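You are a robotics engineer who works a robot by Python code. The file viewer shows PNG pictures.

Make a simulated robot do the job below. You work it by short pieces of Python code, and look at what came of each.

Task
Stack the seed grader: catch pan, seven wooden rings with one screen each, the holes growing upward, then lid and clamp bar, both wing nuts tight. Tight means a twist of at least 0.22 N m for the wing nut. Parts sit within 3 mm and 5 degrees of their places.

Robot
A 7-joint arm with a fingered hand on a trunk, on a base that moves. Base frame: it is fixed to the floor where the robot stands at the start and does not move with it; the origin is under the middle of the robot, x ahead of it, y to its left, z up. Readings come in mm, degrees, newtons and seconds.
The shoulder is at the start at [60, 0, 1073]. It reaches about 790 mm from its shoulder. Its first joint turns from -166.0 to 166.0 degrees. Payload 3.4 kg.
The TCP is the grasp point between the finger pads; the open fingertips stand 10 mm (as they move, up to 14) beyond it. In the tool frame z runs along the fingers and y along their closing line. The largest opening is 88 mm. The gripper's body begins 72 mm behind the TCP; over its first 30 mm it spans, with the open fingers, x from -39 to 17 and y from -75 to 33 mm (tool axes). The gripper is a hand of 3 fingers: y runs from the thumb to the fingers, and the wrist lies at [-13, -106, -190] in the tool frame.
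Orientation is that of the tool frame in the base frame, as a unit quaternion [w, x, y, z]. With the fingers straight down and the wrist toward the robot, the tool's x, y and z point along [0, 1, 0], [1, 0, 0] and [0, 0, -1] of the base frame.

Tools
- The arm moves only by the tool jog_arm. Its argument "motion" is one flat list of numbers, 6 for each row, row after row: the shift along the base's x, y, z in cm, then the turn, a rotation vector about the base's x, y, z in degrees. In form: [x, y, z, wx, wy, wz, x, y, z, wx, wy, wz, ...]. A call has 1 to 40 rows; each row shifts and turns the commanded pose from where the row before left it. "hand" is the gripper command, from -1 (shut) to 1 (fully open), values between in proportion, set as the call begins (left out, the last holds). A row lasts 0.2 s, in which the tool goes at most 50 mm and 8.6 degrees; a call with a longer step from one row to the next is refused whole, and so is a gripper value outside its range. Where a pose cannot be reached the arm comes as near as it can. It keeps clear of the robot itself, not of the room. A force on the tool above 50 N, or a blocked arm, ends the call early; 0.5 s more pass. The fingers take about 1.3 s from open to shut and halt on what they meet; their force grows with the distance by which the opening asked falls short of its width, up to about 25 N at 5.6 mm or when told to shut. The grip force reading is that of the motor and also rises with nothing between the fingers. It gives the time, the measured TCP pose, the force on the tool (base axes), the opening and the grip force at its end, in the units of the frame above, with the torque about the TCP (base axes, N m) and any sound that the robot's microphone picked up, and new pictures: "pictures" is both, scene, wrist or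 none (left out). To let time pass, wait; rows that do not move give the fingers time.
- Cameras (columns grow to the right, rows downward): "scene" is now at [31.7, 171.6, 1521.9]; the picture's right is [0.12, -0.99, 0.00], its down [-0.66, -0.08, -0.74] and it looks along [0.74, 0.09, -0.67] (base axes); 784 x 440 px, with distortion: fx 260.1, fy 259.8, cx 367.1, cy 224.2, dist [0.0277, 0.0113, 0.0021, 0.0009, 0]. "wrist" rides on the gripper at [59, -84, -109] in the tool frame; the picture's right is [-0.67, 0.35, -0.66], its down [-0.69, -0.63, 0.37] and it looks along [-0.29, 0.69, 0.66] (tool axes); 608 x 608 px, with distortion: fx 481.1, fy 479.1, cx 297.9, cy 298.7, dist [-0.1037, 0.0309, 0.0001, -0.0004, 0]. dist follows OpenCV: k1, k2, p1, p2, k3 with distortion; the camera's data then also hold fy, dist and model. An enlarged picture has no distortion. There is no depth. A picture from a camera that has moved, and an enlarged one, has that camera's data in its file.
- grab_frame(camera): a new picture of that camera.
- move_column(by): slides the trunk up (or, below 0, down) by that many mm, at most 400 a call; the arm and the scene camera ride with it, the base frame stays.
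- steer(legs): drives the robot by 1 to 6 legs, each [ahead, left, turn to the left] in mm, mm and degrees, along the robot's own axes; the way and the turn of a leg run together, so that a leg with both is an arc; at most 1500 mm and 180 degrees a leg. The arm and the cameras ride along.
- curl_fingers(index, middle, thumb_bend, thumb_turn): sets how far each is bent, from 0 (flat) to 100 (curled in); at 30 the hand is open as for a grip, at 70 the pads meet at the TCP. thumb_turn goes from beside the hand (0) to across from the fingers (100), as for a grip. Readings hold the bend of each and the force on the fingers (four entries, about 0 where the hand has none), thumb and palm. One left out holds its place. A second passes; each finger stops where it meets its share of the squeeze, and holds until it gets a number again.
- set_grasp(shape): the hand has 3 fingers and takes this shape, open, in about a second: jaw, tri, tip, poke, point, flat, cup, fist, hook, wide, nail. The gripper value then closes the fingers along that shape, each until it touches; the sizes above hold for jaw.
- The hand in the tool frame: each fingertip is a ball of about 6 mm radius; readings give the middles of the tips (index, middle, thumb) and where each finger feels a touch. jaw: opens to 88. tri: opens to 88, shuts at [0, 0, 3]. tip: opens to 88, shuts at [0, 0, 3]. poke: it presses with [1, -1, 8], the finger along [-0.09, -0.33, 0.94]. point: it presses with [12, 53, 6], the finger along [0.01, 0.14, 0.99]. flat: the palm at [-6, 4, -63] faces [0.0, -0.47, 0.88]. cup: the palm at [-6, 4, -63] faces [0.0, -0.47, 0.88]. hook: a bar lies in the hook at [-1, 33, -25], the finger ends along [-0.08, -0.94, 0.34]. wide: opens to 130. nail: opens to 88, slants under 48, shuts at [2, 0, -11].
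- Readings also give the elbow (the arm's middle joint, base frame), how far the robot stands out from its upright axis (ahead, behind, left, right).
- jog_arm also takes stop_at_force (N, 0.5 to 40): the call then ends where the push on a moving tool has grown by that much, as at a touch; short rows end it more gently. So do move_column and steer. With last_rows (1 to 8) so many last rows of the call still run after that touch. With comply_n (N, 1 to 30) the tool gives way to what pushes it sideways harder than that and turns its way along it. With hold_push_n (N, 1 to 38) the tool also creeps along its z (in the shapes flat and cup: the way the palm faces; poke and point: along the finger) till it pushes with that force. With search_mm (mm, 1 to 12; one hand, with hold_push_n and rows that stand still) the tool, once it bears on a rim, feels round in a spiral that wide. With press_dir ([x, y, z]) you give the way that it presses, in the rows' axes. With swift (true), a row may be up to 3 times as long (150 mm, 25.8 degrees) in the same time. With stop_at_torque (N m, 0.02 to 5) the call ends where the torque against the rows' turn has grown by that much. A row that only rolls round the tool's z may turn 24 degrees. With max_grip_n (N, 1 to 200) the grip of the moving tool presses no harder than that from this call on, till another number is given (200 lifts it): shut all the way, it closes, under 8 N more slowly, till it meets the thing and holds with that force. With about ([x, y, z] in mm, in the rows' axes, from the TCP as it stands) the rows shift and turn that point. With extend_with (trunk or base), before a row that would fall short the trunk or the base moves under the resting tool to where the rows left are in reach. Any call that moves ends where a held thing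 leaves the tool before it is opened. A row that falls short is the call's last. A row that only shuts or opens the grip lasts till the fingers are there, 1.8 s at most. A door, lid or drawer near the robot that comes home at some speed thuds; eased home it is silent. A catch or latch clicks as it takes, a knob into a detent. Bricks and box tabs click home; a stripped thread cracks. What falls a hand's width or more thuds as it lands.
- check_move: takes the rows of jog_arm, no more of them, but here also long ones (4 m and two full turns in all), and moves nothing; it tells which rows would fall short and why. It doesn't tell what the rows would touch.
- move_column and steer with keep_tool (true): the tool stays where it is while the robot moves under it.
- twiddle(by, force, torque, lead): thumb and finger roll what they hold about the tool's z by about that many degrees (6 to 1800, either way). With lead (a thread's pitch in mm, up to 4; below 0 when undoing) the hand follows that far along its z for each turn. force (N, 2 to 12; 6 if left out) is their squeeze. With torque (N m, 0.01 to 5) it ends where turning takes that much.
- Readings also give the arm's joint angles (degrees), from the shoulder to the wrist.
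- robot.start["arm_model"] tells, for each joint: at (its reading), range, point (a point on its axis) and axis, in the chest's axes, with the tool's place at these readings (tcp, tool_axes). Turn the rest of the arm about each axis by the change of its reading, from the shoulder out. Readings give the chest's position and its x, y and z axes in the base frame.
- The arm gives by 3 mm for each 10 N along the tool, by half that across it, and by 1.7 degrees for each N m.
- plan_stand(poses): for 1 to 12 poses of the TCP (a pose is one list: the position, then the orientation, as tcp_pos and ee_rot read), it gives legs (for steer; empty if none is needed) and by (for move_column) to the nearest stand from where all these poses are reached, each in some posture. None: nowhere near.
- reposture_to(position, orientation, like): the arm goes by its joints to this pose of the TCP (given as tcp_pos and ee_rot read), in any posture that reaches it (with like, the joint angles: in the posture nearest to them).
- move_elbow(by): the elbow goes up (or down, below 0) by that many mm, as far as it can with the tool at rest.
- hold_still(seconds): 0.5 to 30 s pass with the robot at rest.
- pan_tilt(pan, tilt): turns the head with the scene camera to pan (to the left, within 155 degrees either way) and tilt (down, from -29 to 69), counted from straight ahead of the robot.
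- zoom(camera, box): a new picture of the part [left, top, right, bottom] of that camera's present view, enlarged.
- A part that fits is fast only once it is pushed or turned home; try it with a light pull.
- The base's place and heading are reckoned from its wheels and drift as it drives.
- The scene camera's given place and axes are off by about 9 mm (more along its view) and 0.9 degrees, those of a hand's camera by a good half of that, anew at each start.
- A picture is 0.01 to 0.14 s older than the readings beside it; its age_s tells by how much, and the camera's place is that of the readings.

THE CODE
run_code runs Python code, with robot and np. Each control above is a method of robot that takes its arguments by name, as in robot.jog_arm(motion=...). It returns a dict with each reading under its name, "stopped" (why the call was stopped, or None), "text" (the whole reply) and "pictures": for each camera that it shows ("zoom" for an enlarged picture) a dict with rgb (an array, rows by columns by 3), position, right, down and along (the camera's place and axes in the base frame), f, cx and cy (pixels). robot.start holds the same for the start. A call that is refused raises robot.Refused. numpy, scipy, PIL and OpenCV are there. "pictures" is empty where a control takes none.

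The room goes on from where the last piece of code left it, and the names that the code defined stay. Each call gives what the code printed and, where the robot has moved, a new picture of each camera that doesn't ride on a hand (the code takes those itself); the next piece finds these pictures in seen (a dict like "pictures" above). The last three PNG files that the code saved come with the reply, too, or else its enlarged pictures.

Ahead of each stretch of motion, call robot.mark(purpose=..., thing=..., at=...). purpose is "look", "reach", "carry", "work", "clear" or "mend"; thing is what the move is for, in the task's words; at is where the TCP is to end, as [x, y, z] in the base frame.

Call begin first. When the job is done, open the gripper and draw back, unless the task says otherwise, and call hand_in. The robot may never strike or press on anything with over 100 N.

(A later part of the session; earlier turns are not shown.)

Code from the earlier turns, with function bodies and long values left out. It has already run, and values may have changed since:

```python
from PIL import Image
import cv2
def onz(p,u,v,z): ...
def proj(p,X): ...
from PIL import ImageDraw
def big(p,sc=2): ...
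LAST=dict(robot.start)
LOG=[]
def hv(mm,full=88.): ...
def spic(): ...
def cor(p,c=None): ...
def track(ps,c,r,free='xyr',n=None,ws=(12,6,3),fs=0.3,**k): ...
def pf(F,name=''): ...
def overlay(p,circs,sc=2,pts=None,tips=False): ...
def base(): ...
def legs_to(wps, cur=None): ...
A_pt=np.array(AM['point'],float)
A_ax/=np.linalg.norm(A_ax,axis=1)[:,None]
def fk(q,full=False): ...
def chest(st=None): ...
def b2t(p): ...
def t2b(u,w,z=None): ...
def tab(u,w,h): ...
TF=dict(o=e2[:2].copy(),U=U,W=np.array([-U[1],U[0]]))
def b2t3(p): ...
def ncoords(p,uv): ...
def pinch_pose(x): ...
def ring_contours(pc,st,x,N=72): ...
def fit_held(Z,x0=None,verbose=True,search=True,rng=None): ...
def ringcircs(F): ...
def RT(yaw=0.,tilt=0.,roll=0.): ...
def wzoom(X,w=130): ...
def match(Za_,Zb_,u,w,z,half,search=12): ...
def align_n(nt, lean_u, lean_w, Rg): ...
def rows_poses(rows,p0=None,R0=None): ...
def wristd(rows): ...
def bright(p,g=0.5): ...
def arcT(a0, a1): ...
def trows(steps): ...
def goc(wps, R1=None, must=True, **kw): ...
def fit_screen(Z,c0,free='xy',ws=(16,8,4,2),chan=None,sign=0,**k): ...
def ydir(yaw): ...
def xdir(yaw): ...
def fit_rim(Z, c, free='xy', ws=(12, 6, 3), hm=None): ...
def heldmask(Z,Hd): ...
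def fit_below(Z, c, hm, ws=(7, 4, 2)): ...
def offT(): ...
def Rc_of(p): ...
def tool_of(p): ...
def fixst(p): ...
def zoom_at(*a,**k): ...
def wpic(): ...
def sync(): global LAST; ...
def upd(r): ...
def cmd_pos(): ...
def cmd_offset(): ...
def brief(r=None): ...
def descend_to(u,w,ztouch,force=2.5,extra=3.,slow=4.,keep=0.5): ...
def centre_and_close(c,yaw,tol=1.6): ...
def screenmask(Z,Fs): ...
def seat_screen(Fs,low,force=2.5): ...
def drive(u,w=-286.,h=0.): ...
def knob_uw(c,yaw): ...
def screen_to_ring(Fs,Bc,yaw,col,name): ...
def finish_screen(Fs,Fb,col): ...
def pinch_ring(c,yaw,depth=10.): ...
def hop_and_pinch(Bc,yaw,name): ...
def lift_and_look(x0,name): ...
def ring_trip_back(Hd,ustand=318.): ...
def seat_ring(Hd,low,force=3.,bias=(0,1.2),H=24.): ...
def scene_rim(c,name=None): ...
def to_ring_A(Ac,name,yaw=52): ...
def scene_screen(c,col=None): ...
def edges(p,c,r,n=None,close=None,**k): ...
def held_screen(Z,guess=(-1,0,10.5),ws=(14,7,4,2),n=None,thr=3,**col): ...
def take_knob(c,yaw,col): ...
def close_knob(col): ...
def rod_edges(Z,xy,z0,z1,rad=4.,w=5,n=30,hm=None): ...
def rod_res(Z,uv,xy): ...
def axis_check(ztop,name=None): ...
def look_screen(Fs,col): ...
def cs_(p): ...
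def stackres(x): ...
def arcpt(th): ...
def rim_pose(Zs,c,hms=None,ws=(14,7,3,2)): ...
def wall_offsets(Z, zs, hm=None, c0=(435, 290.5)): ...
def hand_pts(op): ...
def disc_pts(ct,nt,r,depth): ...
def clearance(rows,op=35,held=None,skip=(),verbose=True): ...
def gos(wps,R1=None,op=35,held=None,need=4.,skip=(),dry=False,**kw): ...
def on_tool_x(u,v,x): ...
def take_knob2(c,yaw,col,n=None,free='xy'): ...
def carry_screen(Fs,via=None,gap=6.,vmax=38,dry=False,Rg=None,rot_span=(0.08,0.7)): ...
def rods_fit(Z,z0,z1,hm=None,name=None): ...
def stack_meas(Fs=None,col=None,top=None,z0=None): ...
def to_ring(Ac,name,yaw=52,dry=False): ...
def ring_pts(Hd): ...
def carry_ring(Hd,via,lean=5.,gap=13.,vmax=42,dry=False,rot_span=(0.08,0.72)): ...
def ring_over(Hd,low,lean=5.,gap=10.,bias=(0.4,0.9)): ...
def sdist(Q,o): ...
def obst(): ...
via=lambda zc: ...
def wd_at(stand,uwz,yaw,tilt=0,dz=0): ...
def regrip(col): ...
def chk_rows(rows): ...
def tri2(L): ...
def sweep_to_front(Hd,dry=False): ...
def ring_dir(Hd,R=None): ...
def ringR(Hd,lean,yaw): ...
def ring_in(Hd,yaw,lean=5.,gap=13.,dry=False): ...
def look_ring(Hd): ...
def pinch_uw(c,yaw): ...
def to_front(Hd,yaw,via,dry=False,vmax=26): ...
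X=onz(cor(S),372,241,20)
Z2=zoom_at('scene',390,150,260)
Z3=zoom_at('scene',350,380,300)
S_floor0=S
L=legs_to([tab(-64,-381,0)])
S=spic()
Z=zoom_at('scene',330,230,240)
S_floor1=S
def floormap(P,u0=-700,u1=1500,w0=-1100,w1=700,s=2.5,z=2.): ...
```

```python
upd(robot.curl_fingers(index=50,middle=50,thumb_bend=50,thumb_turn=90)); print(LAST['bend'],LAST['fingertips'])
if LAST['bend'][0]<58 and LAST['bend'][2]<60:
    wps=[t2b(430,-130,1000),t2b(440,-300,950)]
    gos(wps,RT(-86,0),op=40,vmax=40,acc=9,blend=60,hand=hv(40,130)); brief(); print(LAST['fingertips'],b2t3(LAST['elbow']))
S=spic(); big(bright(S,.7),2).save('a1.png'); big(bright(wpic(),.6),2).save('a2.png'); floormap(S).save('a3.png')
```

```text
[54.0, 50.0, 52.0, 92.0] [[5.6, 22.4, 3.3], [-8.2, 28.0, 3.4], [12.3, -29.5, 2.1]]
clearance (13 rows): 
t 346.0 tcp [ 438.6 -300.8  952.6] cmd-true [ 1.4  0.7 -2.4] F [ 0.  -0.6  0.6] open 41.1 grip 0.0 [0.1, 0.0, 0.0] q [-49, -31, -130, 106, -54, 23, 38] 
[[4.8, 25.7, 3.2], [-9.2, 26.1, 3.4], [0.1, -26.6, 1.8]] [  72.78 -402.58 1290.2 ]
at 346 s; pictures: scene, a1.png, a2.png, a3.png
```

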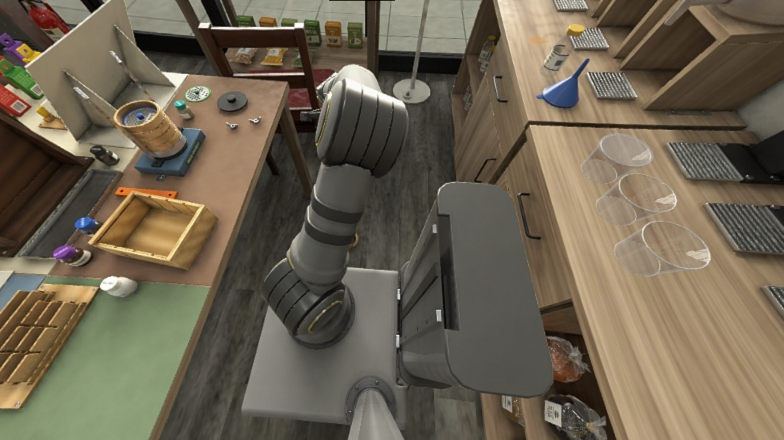

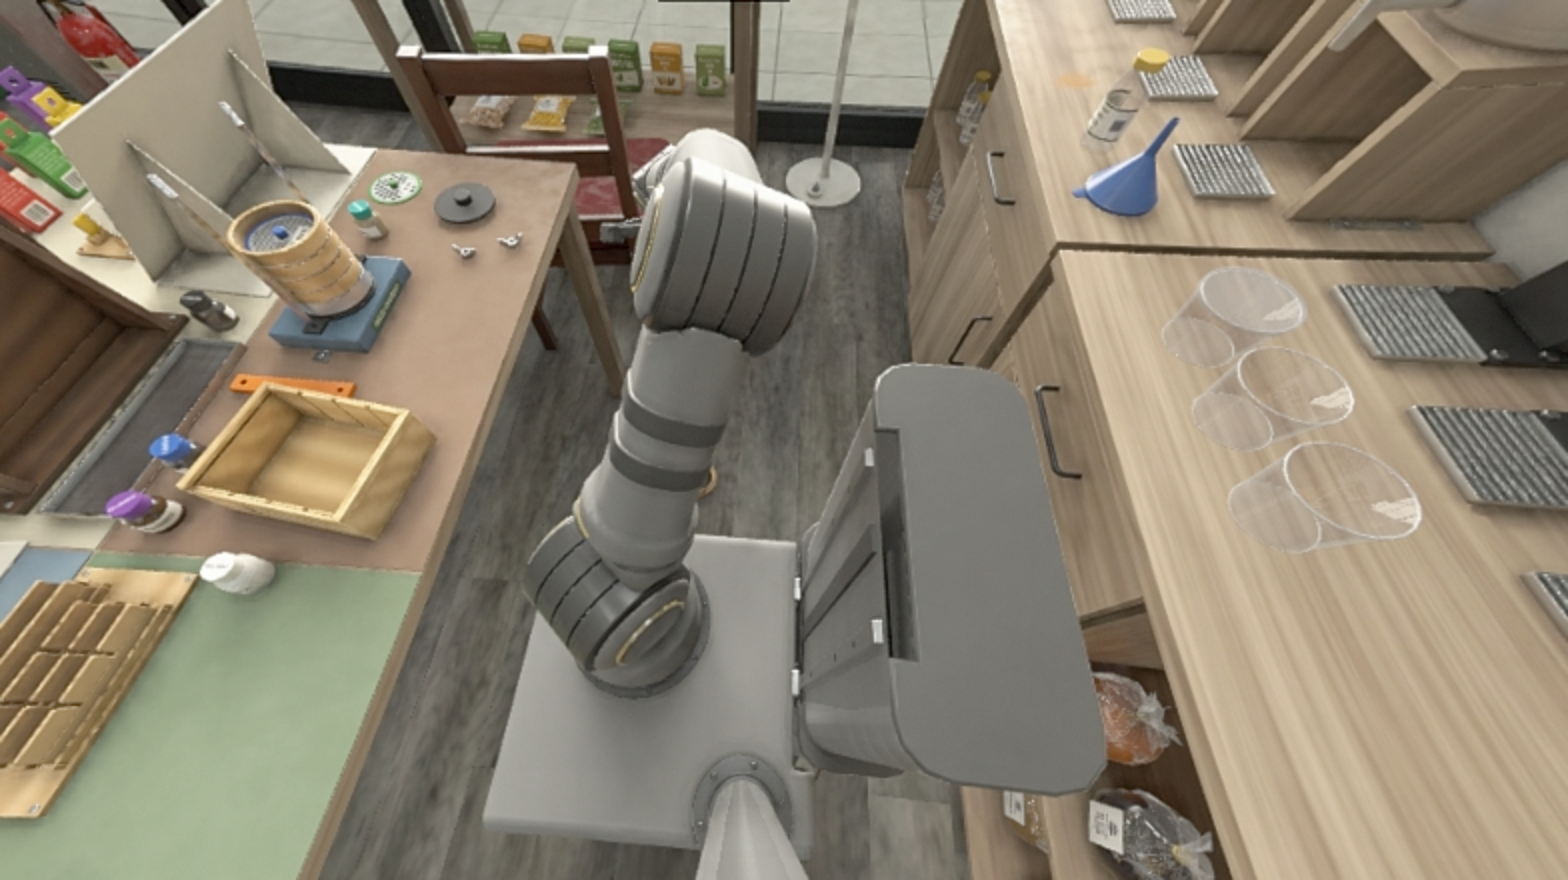

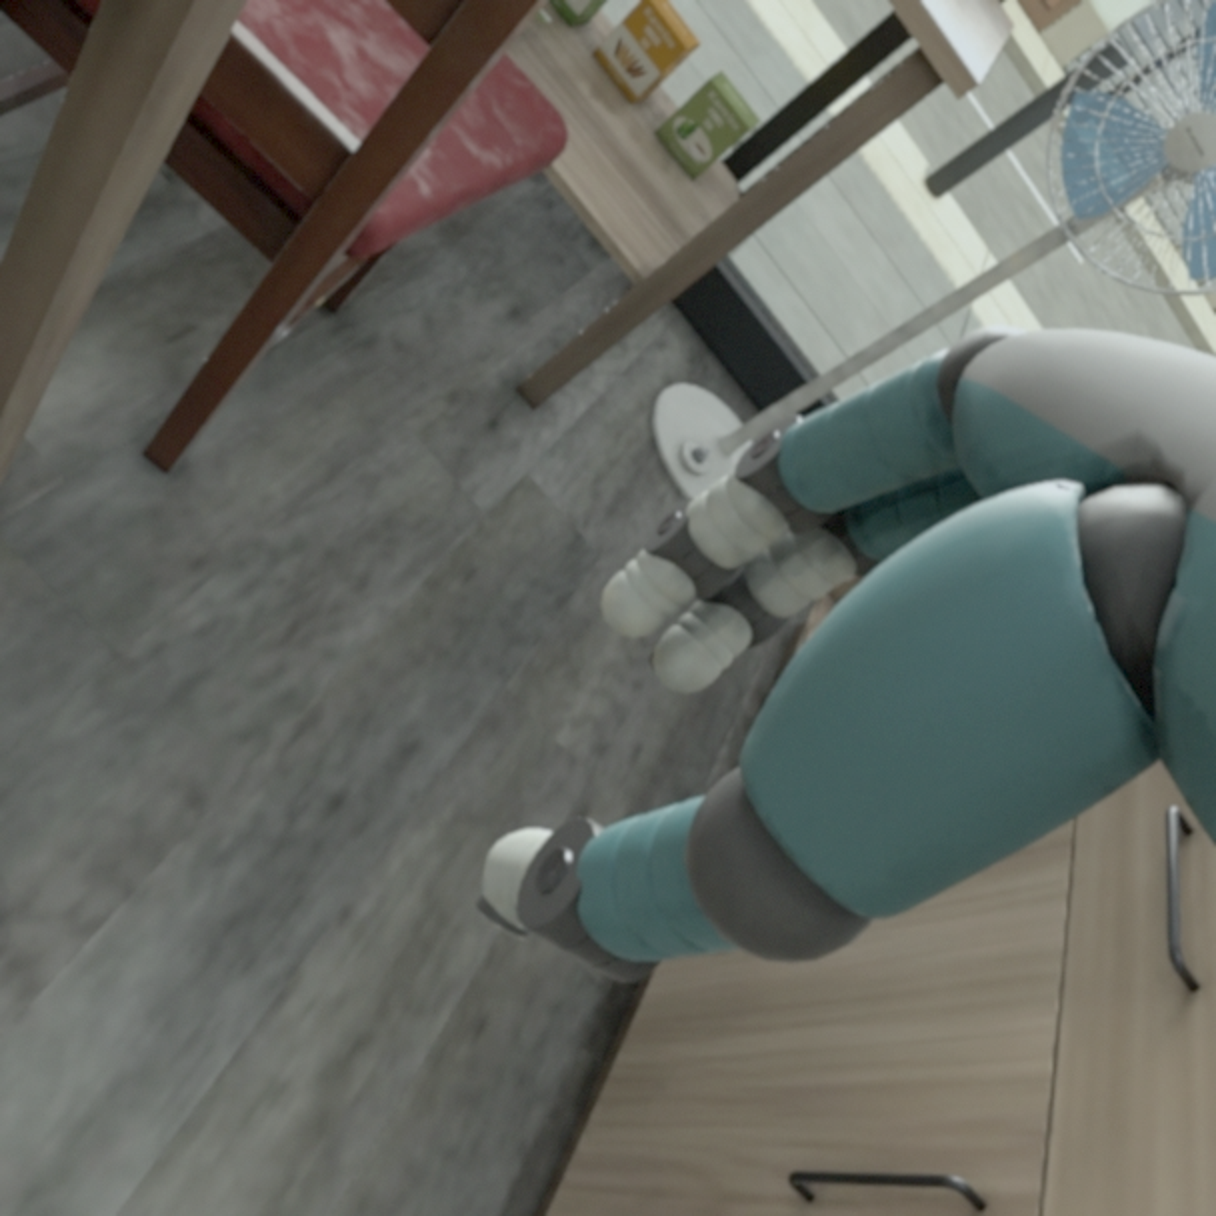

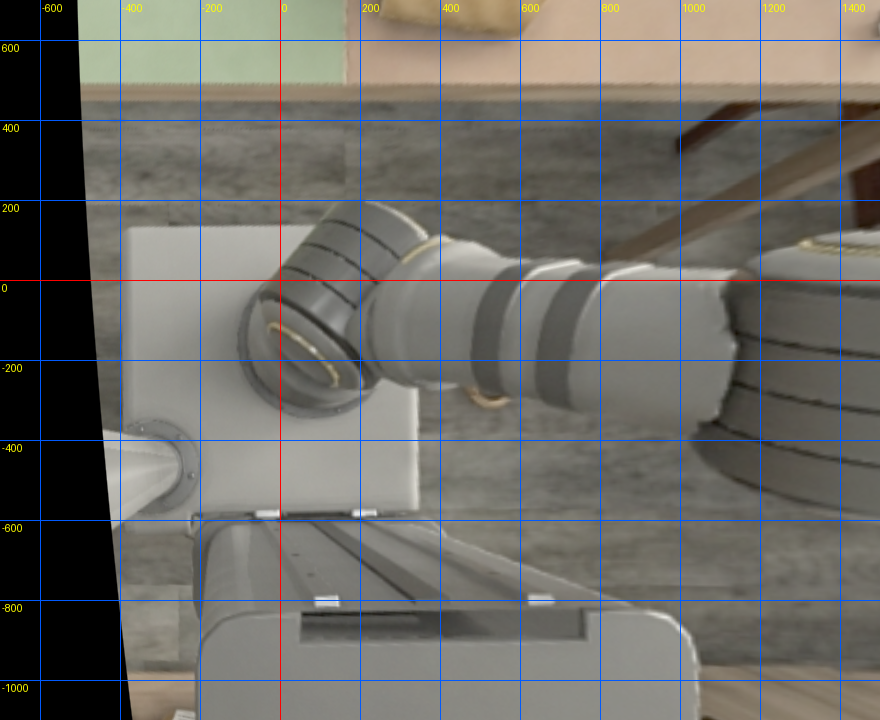

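```python
S_floor2=S
upd(robot.move_column(by=-400)); brief()
S=spic(); big(bright(S,.65),2).save('a1.png'); big(bright(wpic(),.6),2).save('a2.png'); floormap(S).save('a3.png')
```

```text
t 351.4 tcp [ 440.2 -300.6  551.8] cmd-true [-0.6 -0.2  0.2] F [-0.4 -0.4 -0.3] open 41.1 grip 0.1 [0.0, 0.0, 0.0] q [-48, -32, -130, 105, -55, 23, 38]
at 351 s; pictures: scene, a1.png, a2.png, a3.png
```

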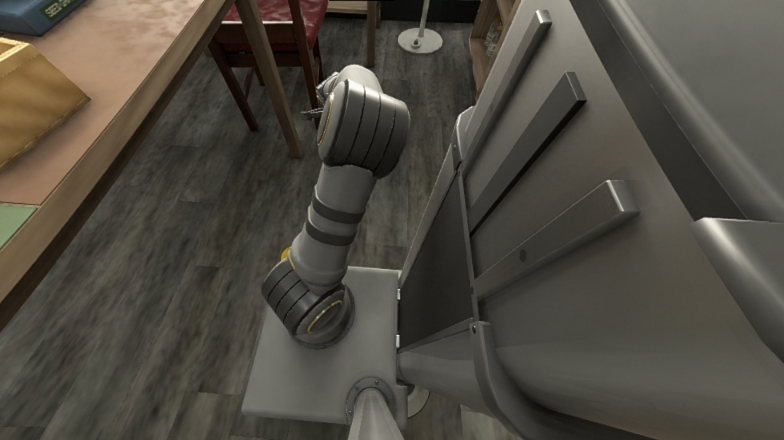

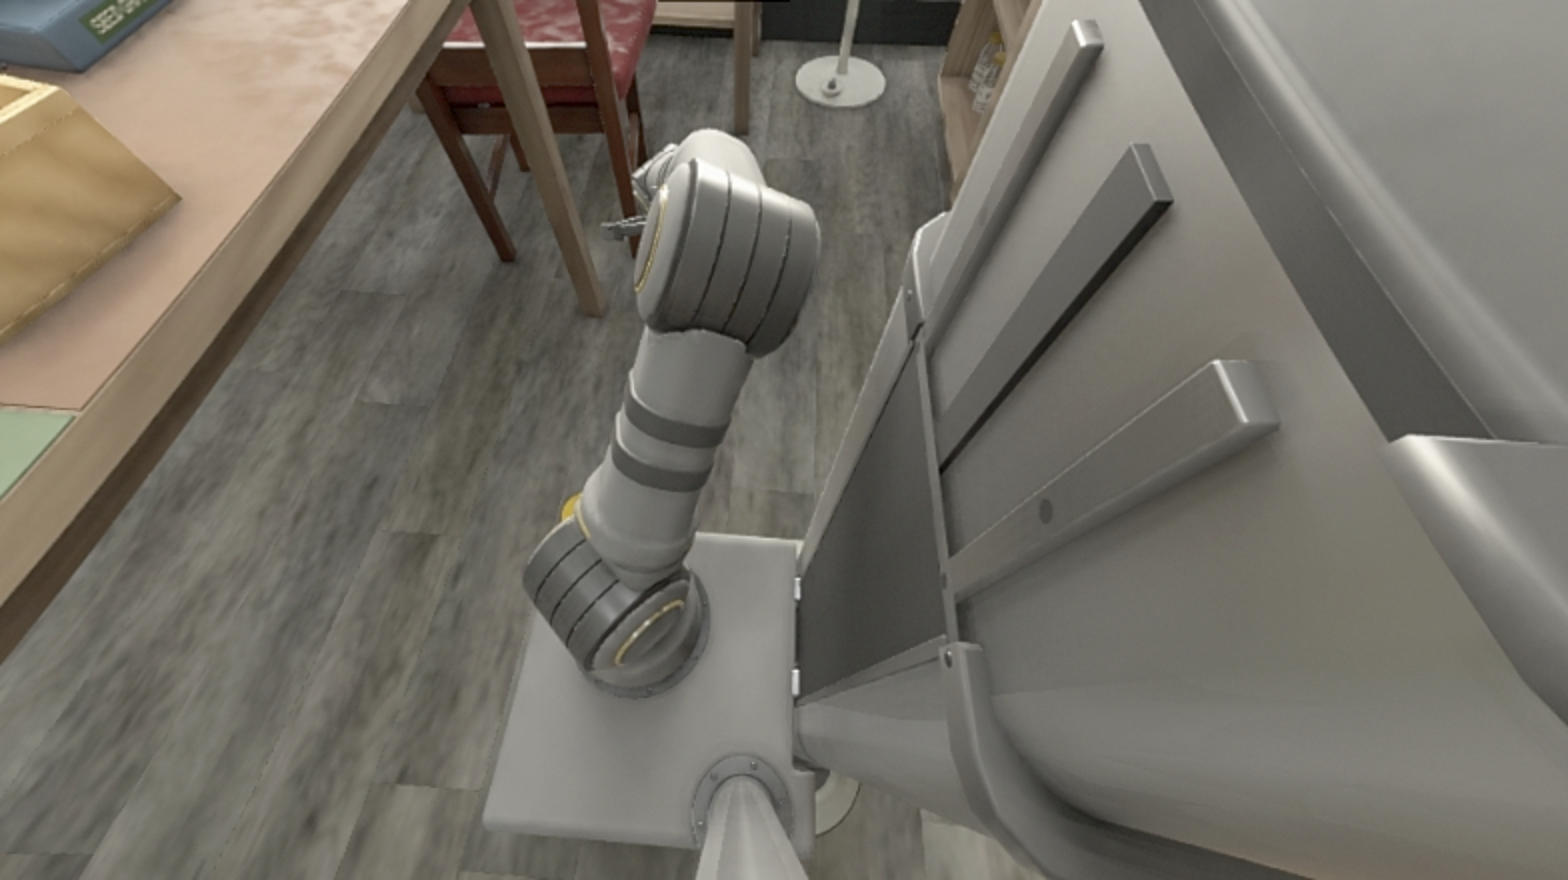

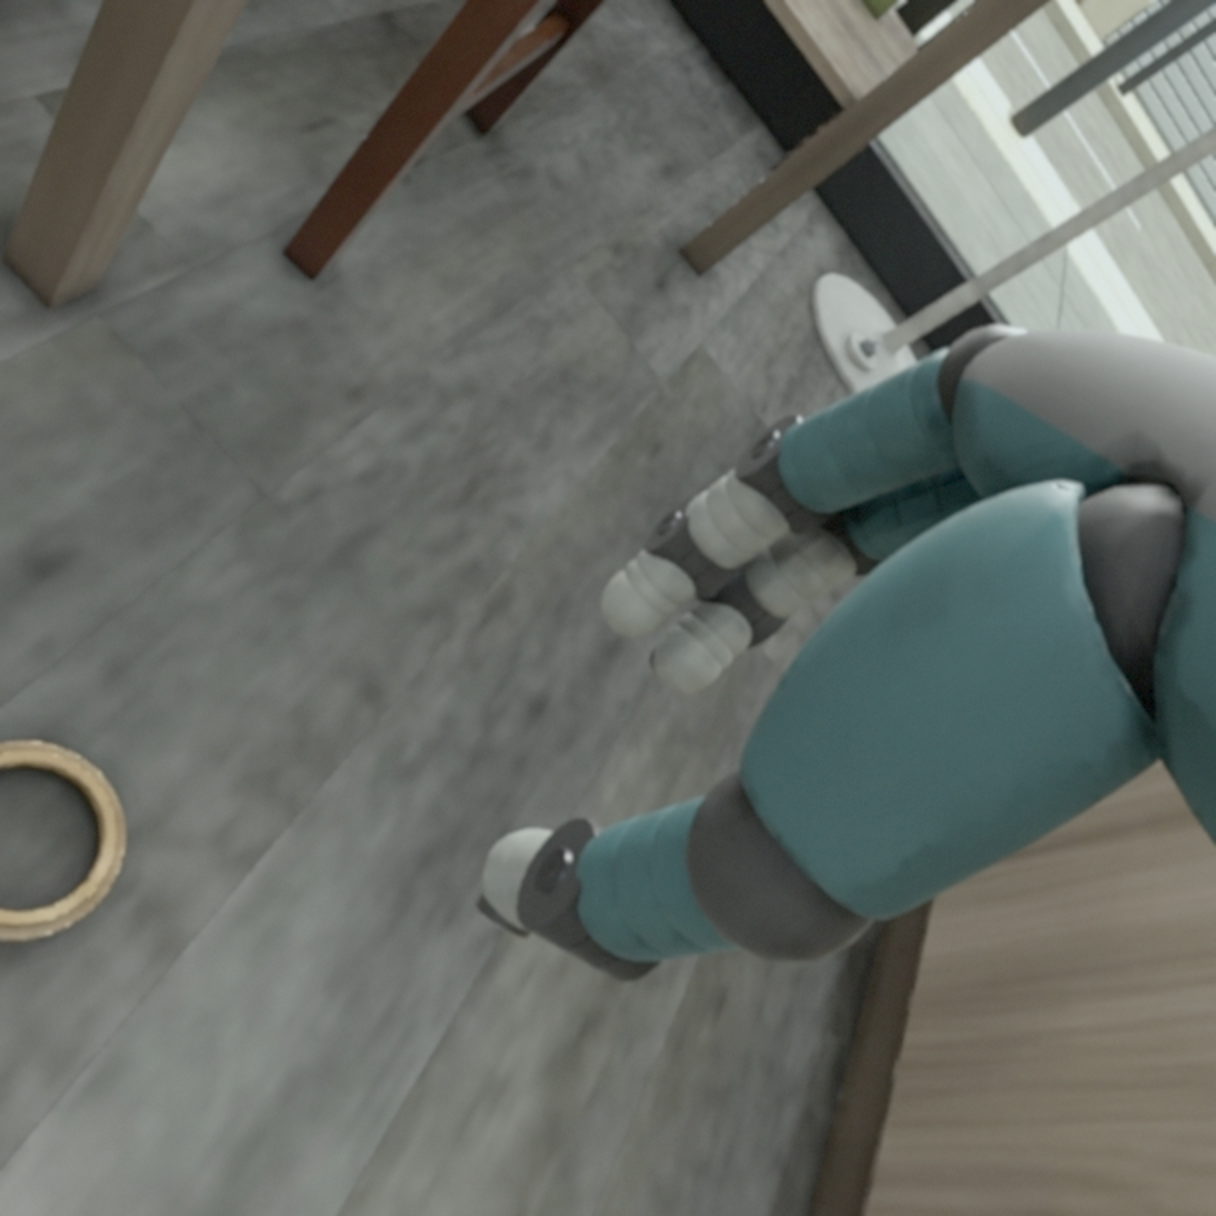

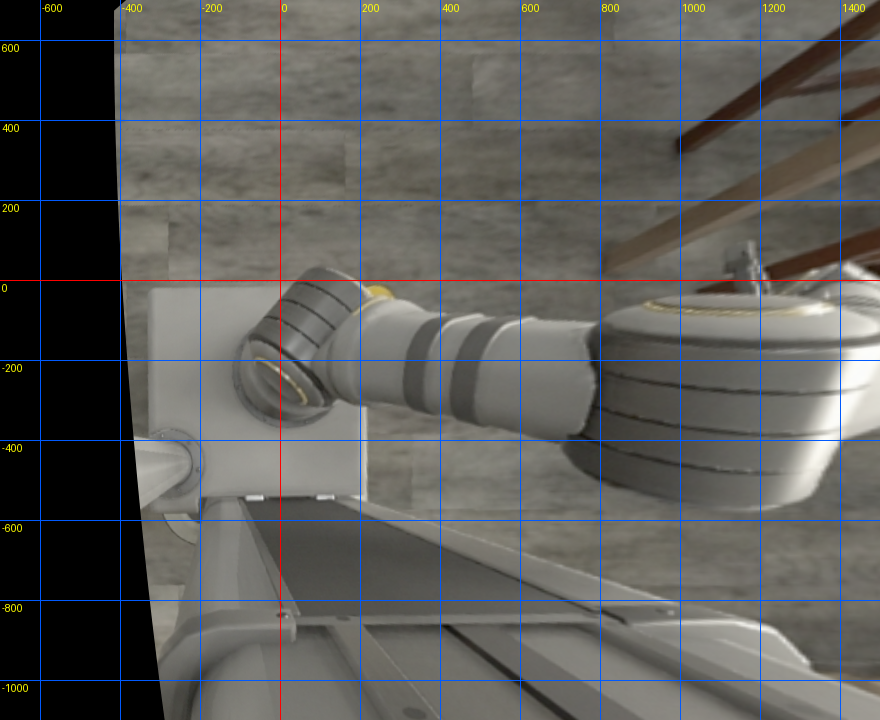

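```python
S_floor3=S
Z=zoom_at('scene',290,255,70); big(bright(Z,.7),2).save('a1.png')
Zw=zoom_at('wrist',70,420,140); big(bright(Zw,.7),2).save('a2.png')
```

```text
at 351 s; pictures: a1.png, a2.png
```

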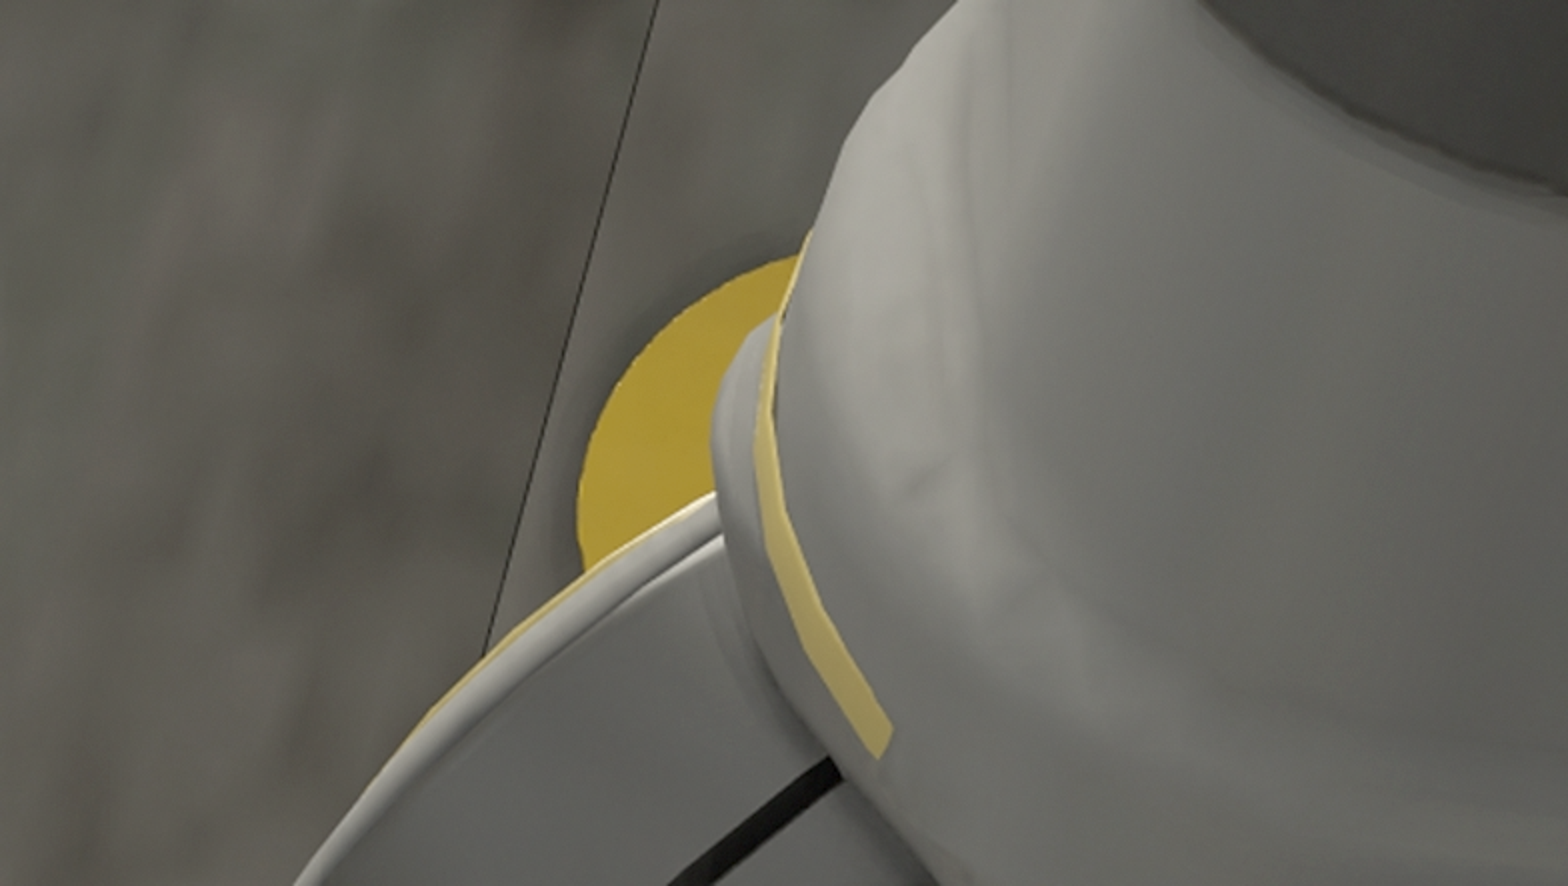

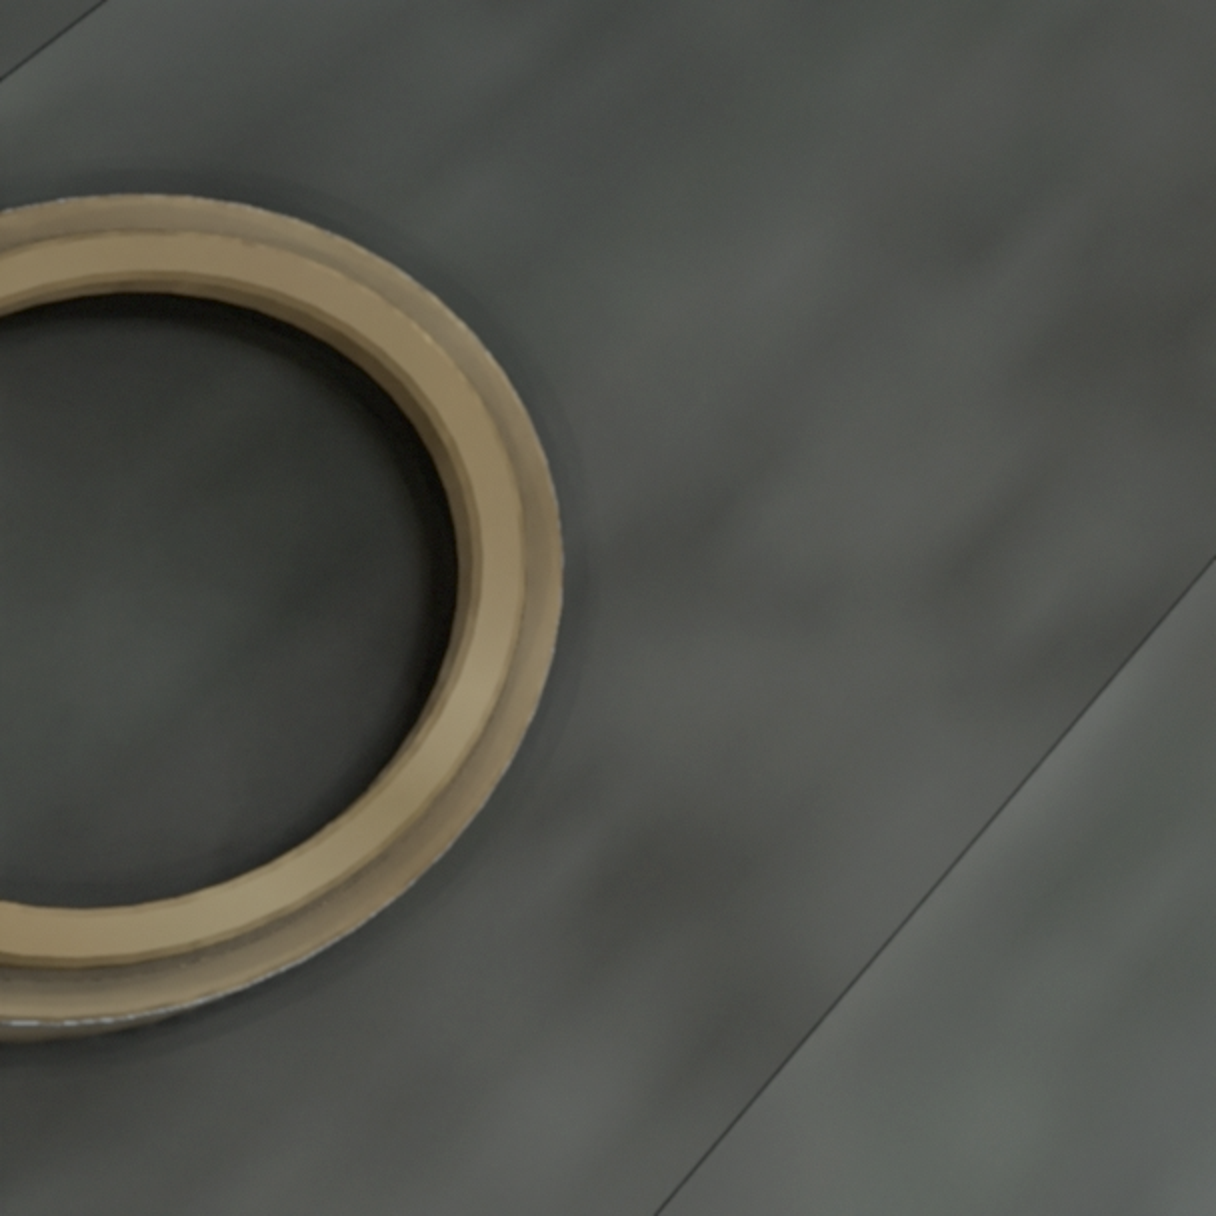

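```python
for l in LOG:
    if 86<l['time_s']<112: print('%.1f'%l['time_s'],l['shape'],np.round(l['tcp_pos']),'open',l['grip_width'],'grip',l['grasp_force'],l['bend'],[l['finger forces'][i] for i in (0,1,4)],l['fingertips'],l.get('touch'),l['contact_force'])
print(robot.start['arm_model'])
r=robot.check_move(motion=[0,0,-1,0,0,0]); print(r.keys())
```

```text
86.6 wide [1296. -338.  866.] open 0.7 grip 25.1 [71.0, 71.0, 69.0, 100.0] [12.6, 10.1, 25.2] [[3.4, 2.9, 3.2], [-7.5, 4.9, 2.0], [0.5, -5.8, 1.6]] [[4.0, 3.3, 2.9], [-7.7, 3.2, 1.4], [-0.4, -2.7, 3.2]] [1.7, -0.5, -1.2]
90.8 wide [1257. -298.  885.] open 28.6 grip 0.1 [57.0, 57.0, 57.0, 100.0] [0.1, 0.1, 0.0] [[5.5, 20.6, 3.0], [-8.8, 20.3, 2.9], [0.9, -21.9, 3.3]] None [1.0, -0.2, 0.2]
93.2 wide [1258. -295.  861.] open 29.2 grip 0.1 [57.0, 57.0, 57.0, 100.0] [0.0, 0.1, 1.4] [[5.5, 20.6, 3.0], [-8.8, 20.3, 2.9], [0.9, -21.9, 3.3]] [None, None, [4.4, -25.0, 9.9]] [-0.9, -0.4, 1.9]
94.9 wide [1258. -295.  861.] open 7.9 grip 11.9 [68.0, 67.0, 66.0, 100.0] [6.8, 5.4, 14.6] [[4.6, 8.7, 2.4], [-9.7, 9.3, 3.4], [0.1, -11.3, 2.1]] [[3.0, 5.5, 3.1], [-8.0, 5.5, 5.0], [-0.3, -7.7, 3.1]] [-0.7, -0.1, 2.0]
98.9 wide [1425. -230.  824.] open 5.5 grip 11.1 [68.0, 66.0, 68.0, 100.0] [6.7, 8.6, 11.3] [[6.1, 7.6, 3.0], [-10.1, 10.1, 3.7], [0.2, -11.2, 3.3]] [[3.0, 5.5, 2.8], [-8.5, 6.9, 4.5], [-1.0, -7.0, 2.6]] [0.1, 0.4, -0.6]
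100.9 wide [1428. -232.  813.] open 5.7 grip 13.4 [68.0, 67.0, 67.0, 100.0] [8.1, 11.3, 13.7] [[6.1, 7.6, 3.0], [-8.8, 10.0, 3.6], [0.2, -11.2, 3.3]] [[2.6, 6.1, 2.5], [-7.4, 6.9, 4.8], [-1.2, -6.5, 3.0]] [0.5, 0.8, 2.0]
108.0 wide [ 949. -873.  893.] open 26.5 grip 0.0 [58.0, 58.0, 57.0, 100.0] [0.0, 0.0, 0.1] [[5.2, 19.3, 3.0], [-9.4, 18.6, 3.8], [0.4, -19.9, 2.2]] None [0.1, -0.1, 0.5]
109.3 wide [ 949. -873.  871.] open 26.5 grip 0.0 [58.0, 58.0, 57.0, 100.0] [0.0, 0.0, 0.0] [[5.2, 19.3, 3.0], [-9.4, 18.6, 3.8], [0.4, -19.9, 2.2]] None [0.1, -0.3, 0.2]
111.0 wide [ 949. -873.  871.] open 0.0 grip 25.2 [71.0, 71.0, 67.0, 100.0] [15.3, 9.7, 24.4] [[4.5, 4.5, 2.9], [-12.1, 2.8, 2.4], [0.5, -9.3, 2.6]] [[5.6, 0.3, 3.1], [-11.8, -0.4, 3.4], [-0.5, -5.0, 1.9]] [0.4, -0.1, 0.6]
{'at': [83.02, -51.91, 102.47, 74.14, 31.42, 57.8, 32.44], 'range': [[-164.0, 164.0], [-84.0, 118.0], [-147.0, 147.0], [2.0, 147.0], [-164.0, 164.0], [-115.0, 115.0], [-172.0, 172.0]], 'point': [[60.5, -1.3, -153.2], [60.6, -1.5, 0.3], [53.1, 59.5, 48.6], [68.4, 210.3, 155.4], [144.9, 278.9, 177.9], [333.0, 374.9, 179.0], [375.1, 375.1, 123.1]], 'axis': [[-0.0005, 0.0014, -1.0], [0.9926, 0.1214, -0.0004], [-0.0953, 0.7804, 0.618], [-0.2879, 0.5727, -0.7675], [0.8906, 0.4547, 0.0053], [-0.4292, 0.8443, -0.3209], [0.6019, 0.0024, -0.7986]], 'slides': [False, False, False, False, False, False, False], 'tcp': [438.9, 388.1, -10.7], 'tool_axes': [[-0.001, 1.0, 0.0023], [1.0, 0.001, 0.0001], [0.0, 0.0023, -1.0]]}
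dict_keys(['stopped', 'text', 'every row is in reach', 'fingertips at the last pose, as now bent (base frame)', 'pictures'])
at 351 s; pictures: scene
```

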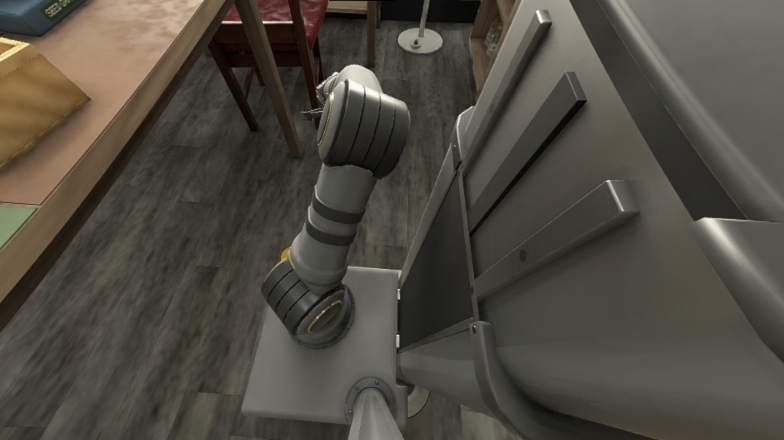

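```python
for l in LOG:
    if l['grip_width']>45: print('%.1f'%l['time_s'],l['shape'],np.round(l['tcp_pos']),'open',l['grip_width'],'grip',l['grasp_force'],l['bend'],[l['finger forces'][i] for i in (0,1,4)],l['fingertips'],l.get('touch'),l['contact_force'])
print(A_pt,A_ax)
p7,R7,pts,axs=fk(LAST['joint angles'],True); print('axis 7 in tool',R7.T@axs[6],'wrist pt in tool',R7.T@(pts[5]-p7),R7.T@(pts[6]-p7))
c,Rc=chest(); print([b2t3(c+Rc@x).round() for x in pts], b2t3(LAST['elbow']))
```

```text
7.1 jaw [ 439.  392. 1061.] open 87.3 grip 0.1 [30.0, 30.0, 30.0, 97.0] [0.1, 0.1, 0.0] [[6.2, 49.0, 2.1], [-9.3, 50.0, 2.9], [-0.2, -49.7, 1.0]] None [0.1, -0.6, 0.6]
28.3 wide [699.   4. 849.] open 128.6 grip 0.1 [15.0, 17.0, 0.0, 100.0] [0.1, 0.1, 0.0] [[5.2, 68.9, -11.4], [-9.0, 67.7, -8.8], [-1.7, -70.2, -10.2]] None [0.3, 0.1, -0.5]
30.6 wide [701.   5. 816.] open 129.8 grip 0.0 [14.0, 15.0, 0.0, 100.0] [0.0, 0.0, 1.0] [[4.6, 70.1, -12.2], [-8.8, 71.5, -11.4], [0.0, -70.6, -13.5]] [None, None, [0.5, -58.9, -14.5]] [-0.5, 0.4, 0.6]
31.5 wide [698.   3. 838.] open 129.8 grip 0.1 [14.0, 15.0, 0.0, 100.0] [0.0, 0.1, 0.0] [[4.6, 70.1, -12.2], [-8.8, 71.5, -11.4], [0.0, -70.6, -13.5]] None [0.3, -1.6, -0.6]
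[[  60.5   -1.3 -153.2]
 [  60.6   -1.5    0.3]
 [  53.1   59.5   48.6]
 [  68.4  210.3  155.4]
 [ 144.9  278.9  177.9]
 [ 333.   374.9  179. ]
 [ 375.1  375.1  123.1]] [[-0.    0.   -1.  ]
 [ 0.99  0.12 -0.  ]
 [-0.1   0.78  0.62]
 [-0.29  0.57 -0.77]
 [ 0.89  0.45  0.01]
 [-0.43  0.84 -0.32]
 [ 0.6   0.   -0.8 ]]
axis 7 in tool [-0.   0.6  0.8] wrist pt in tool [ -12.66 -105.89 -189.73] [ -12.63  -63.8  -133.83]
[array([ -62., -321.,  525.]), array([ -61., -321.,  678.]), array([ -31., -348.,  745.]), array([  72., -404.,  888.]), array([ 171., -384.,  859.]), array([ 336., -321.,  743.]), array([ 378., -318.,  688.])] [  69.44 -404.51  886.6 ]
at 351 s; pictures: none, as the robot has not moved
```

```python
robot.mark(purpose='mend',thing='wooden ring 5 (on the floor, upside down)',at=[float(x) for x in t2b(462,-268,25)])
upd(robot.move_column(by=-140)); brief()
Z=wzoom(t2b(516,-262,25),220); big(bright(Z,.7),2).save('a1.png')
Fi=track([Z],t2b(516,-262,29),43.5,free='xyr',ws=(30,15,6,3),thr=2,chan=[1,0,-1],sign=1); pf(Fi); print(b2t3(Fi['c']))
Fo=track([Z],Fi['c']-[0,0,5],58,free='xy',ws=(8,4,3),thr=2,chan=[1,0,-1],sign=-1); pf(Fo); print(b2t3(Fo['c']))
overlay(bright(Z,.7),[Fi,Fo,(Fi['c'],50.7)]).save('a2.png')
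S=spic(); big(bright(S,.65),2).save('a3.png')
```

```text
t 353.5 tcp [ 439.9 -301.1  414.5] cmd-true [-0.3  0.2 -2.5] F [ 0.1 -0.1 -0.6] open 41.1 grip 0.2 [0.1, 0.1, 0.1] q [-48, -32, -130, 106, -55, 23, 38] 
 c [1702.34 -643.25   29.  ] r 42.73 tilt [0. 0.] med 0.26 inl 0.73 N 153
[ 516.89 -261.79   29.  ]
 c [1703.75 -642.2    24.  ] r 58.00 tilt [0. 0.] med 0.09 inl 1.00 N 134
[ 518.63 -261.99   24.  ]
at 354 s; pictures: scene, a1.png, a2.png, a3.png
```

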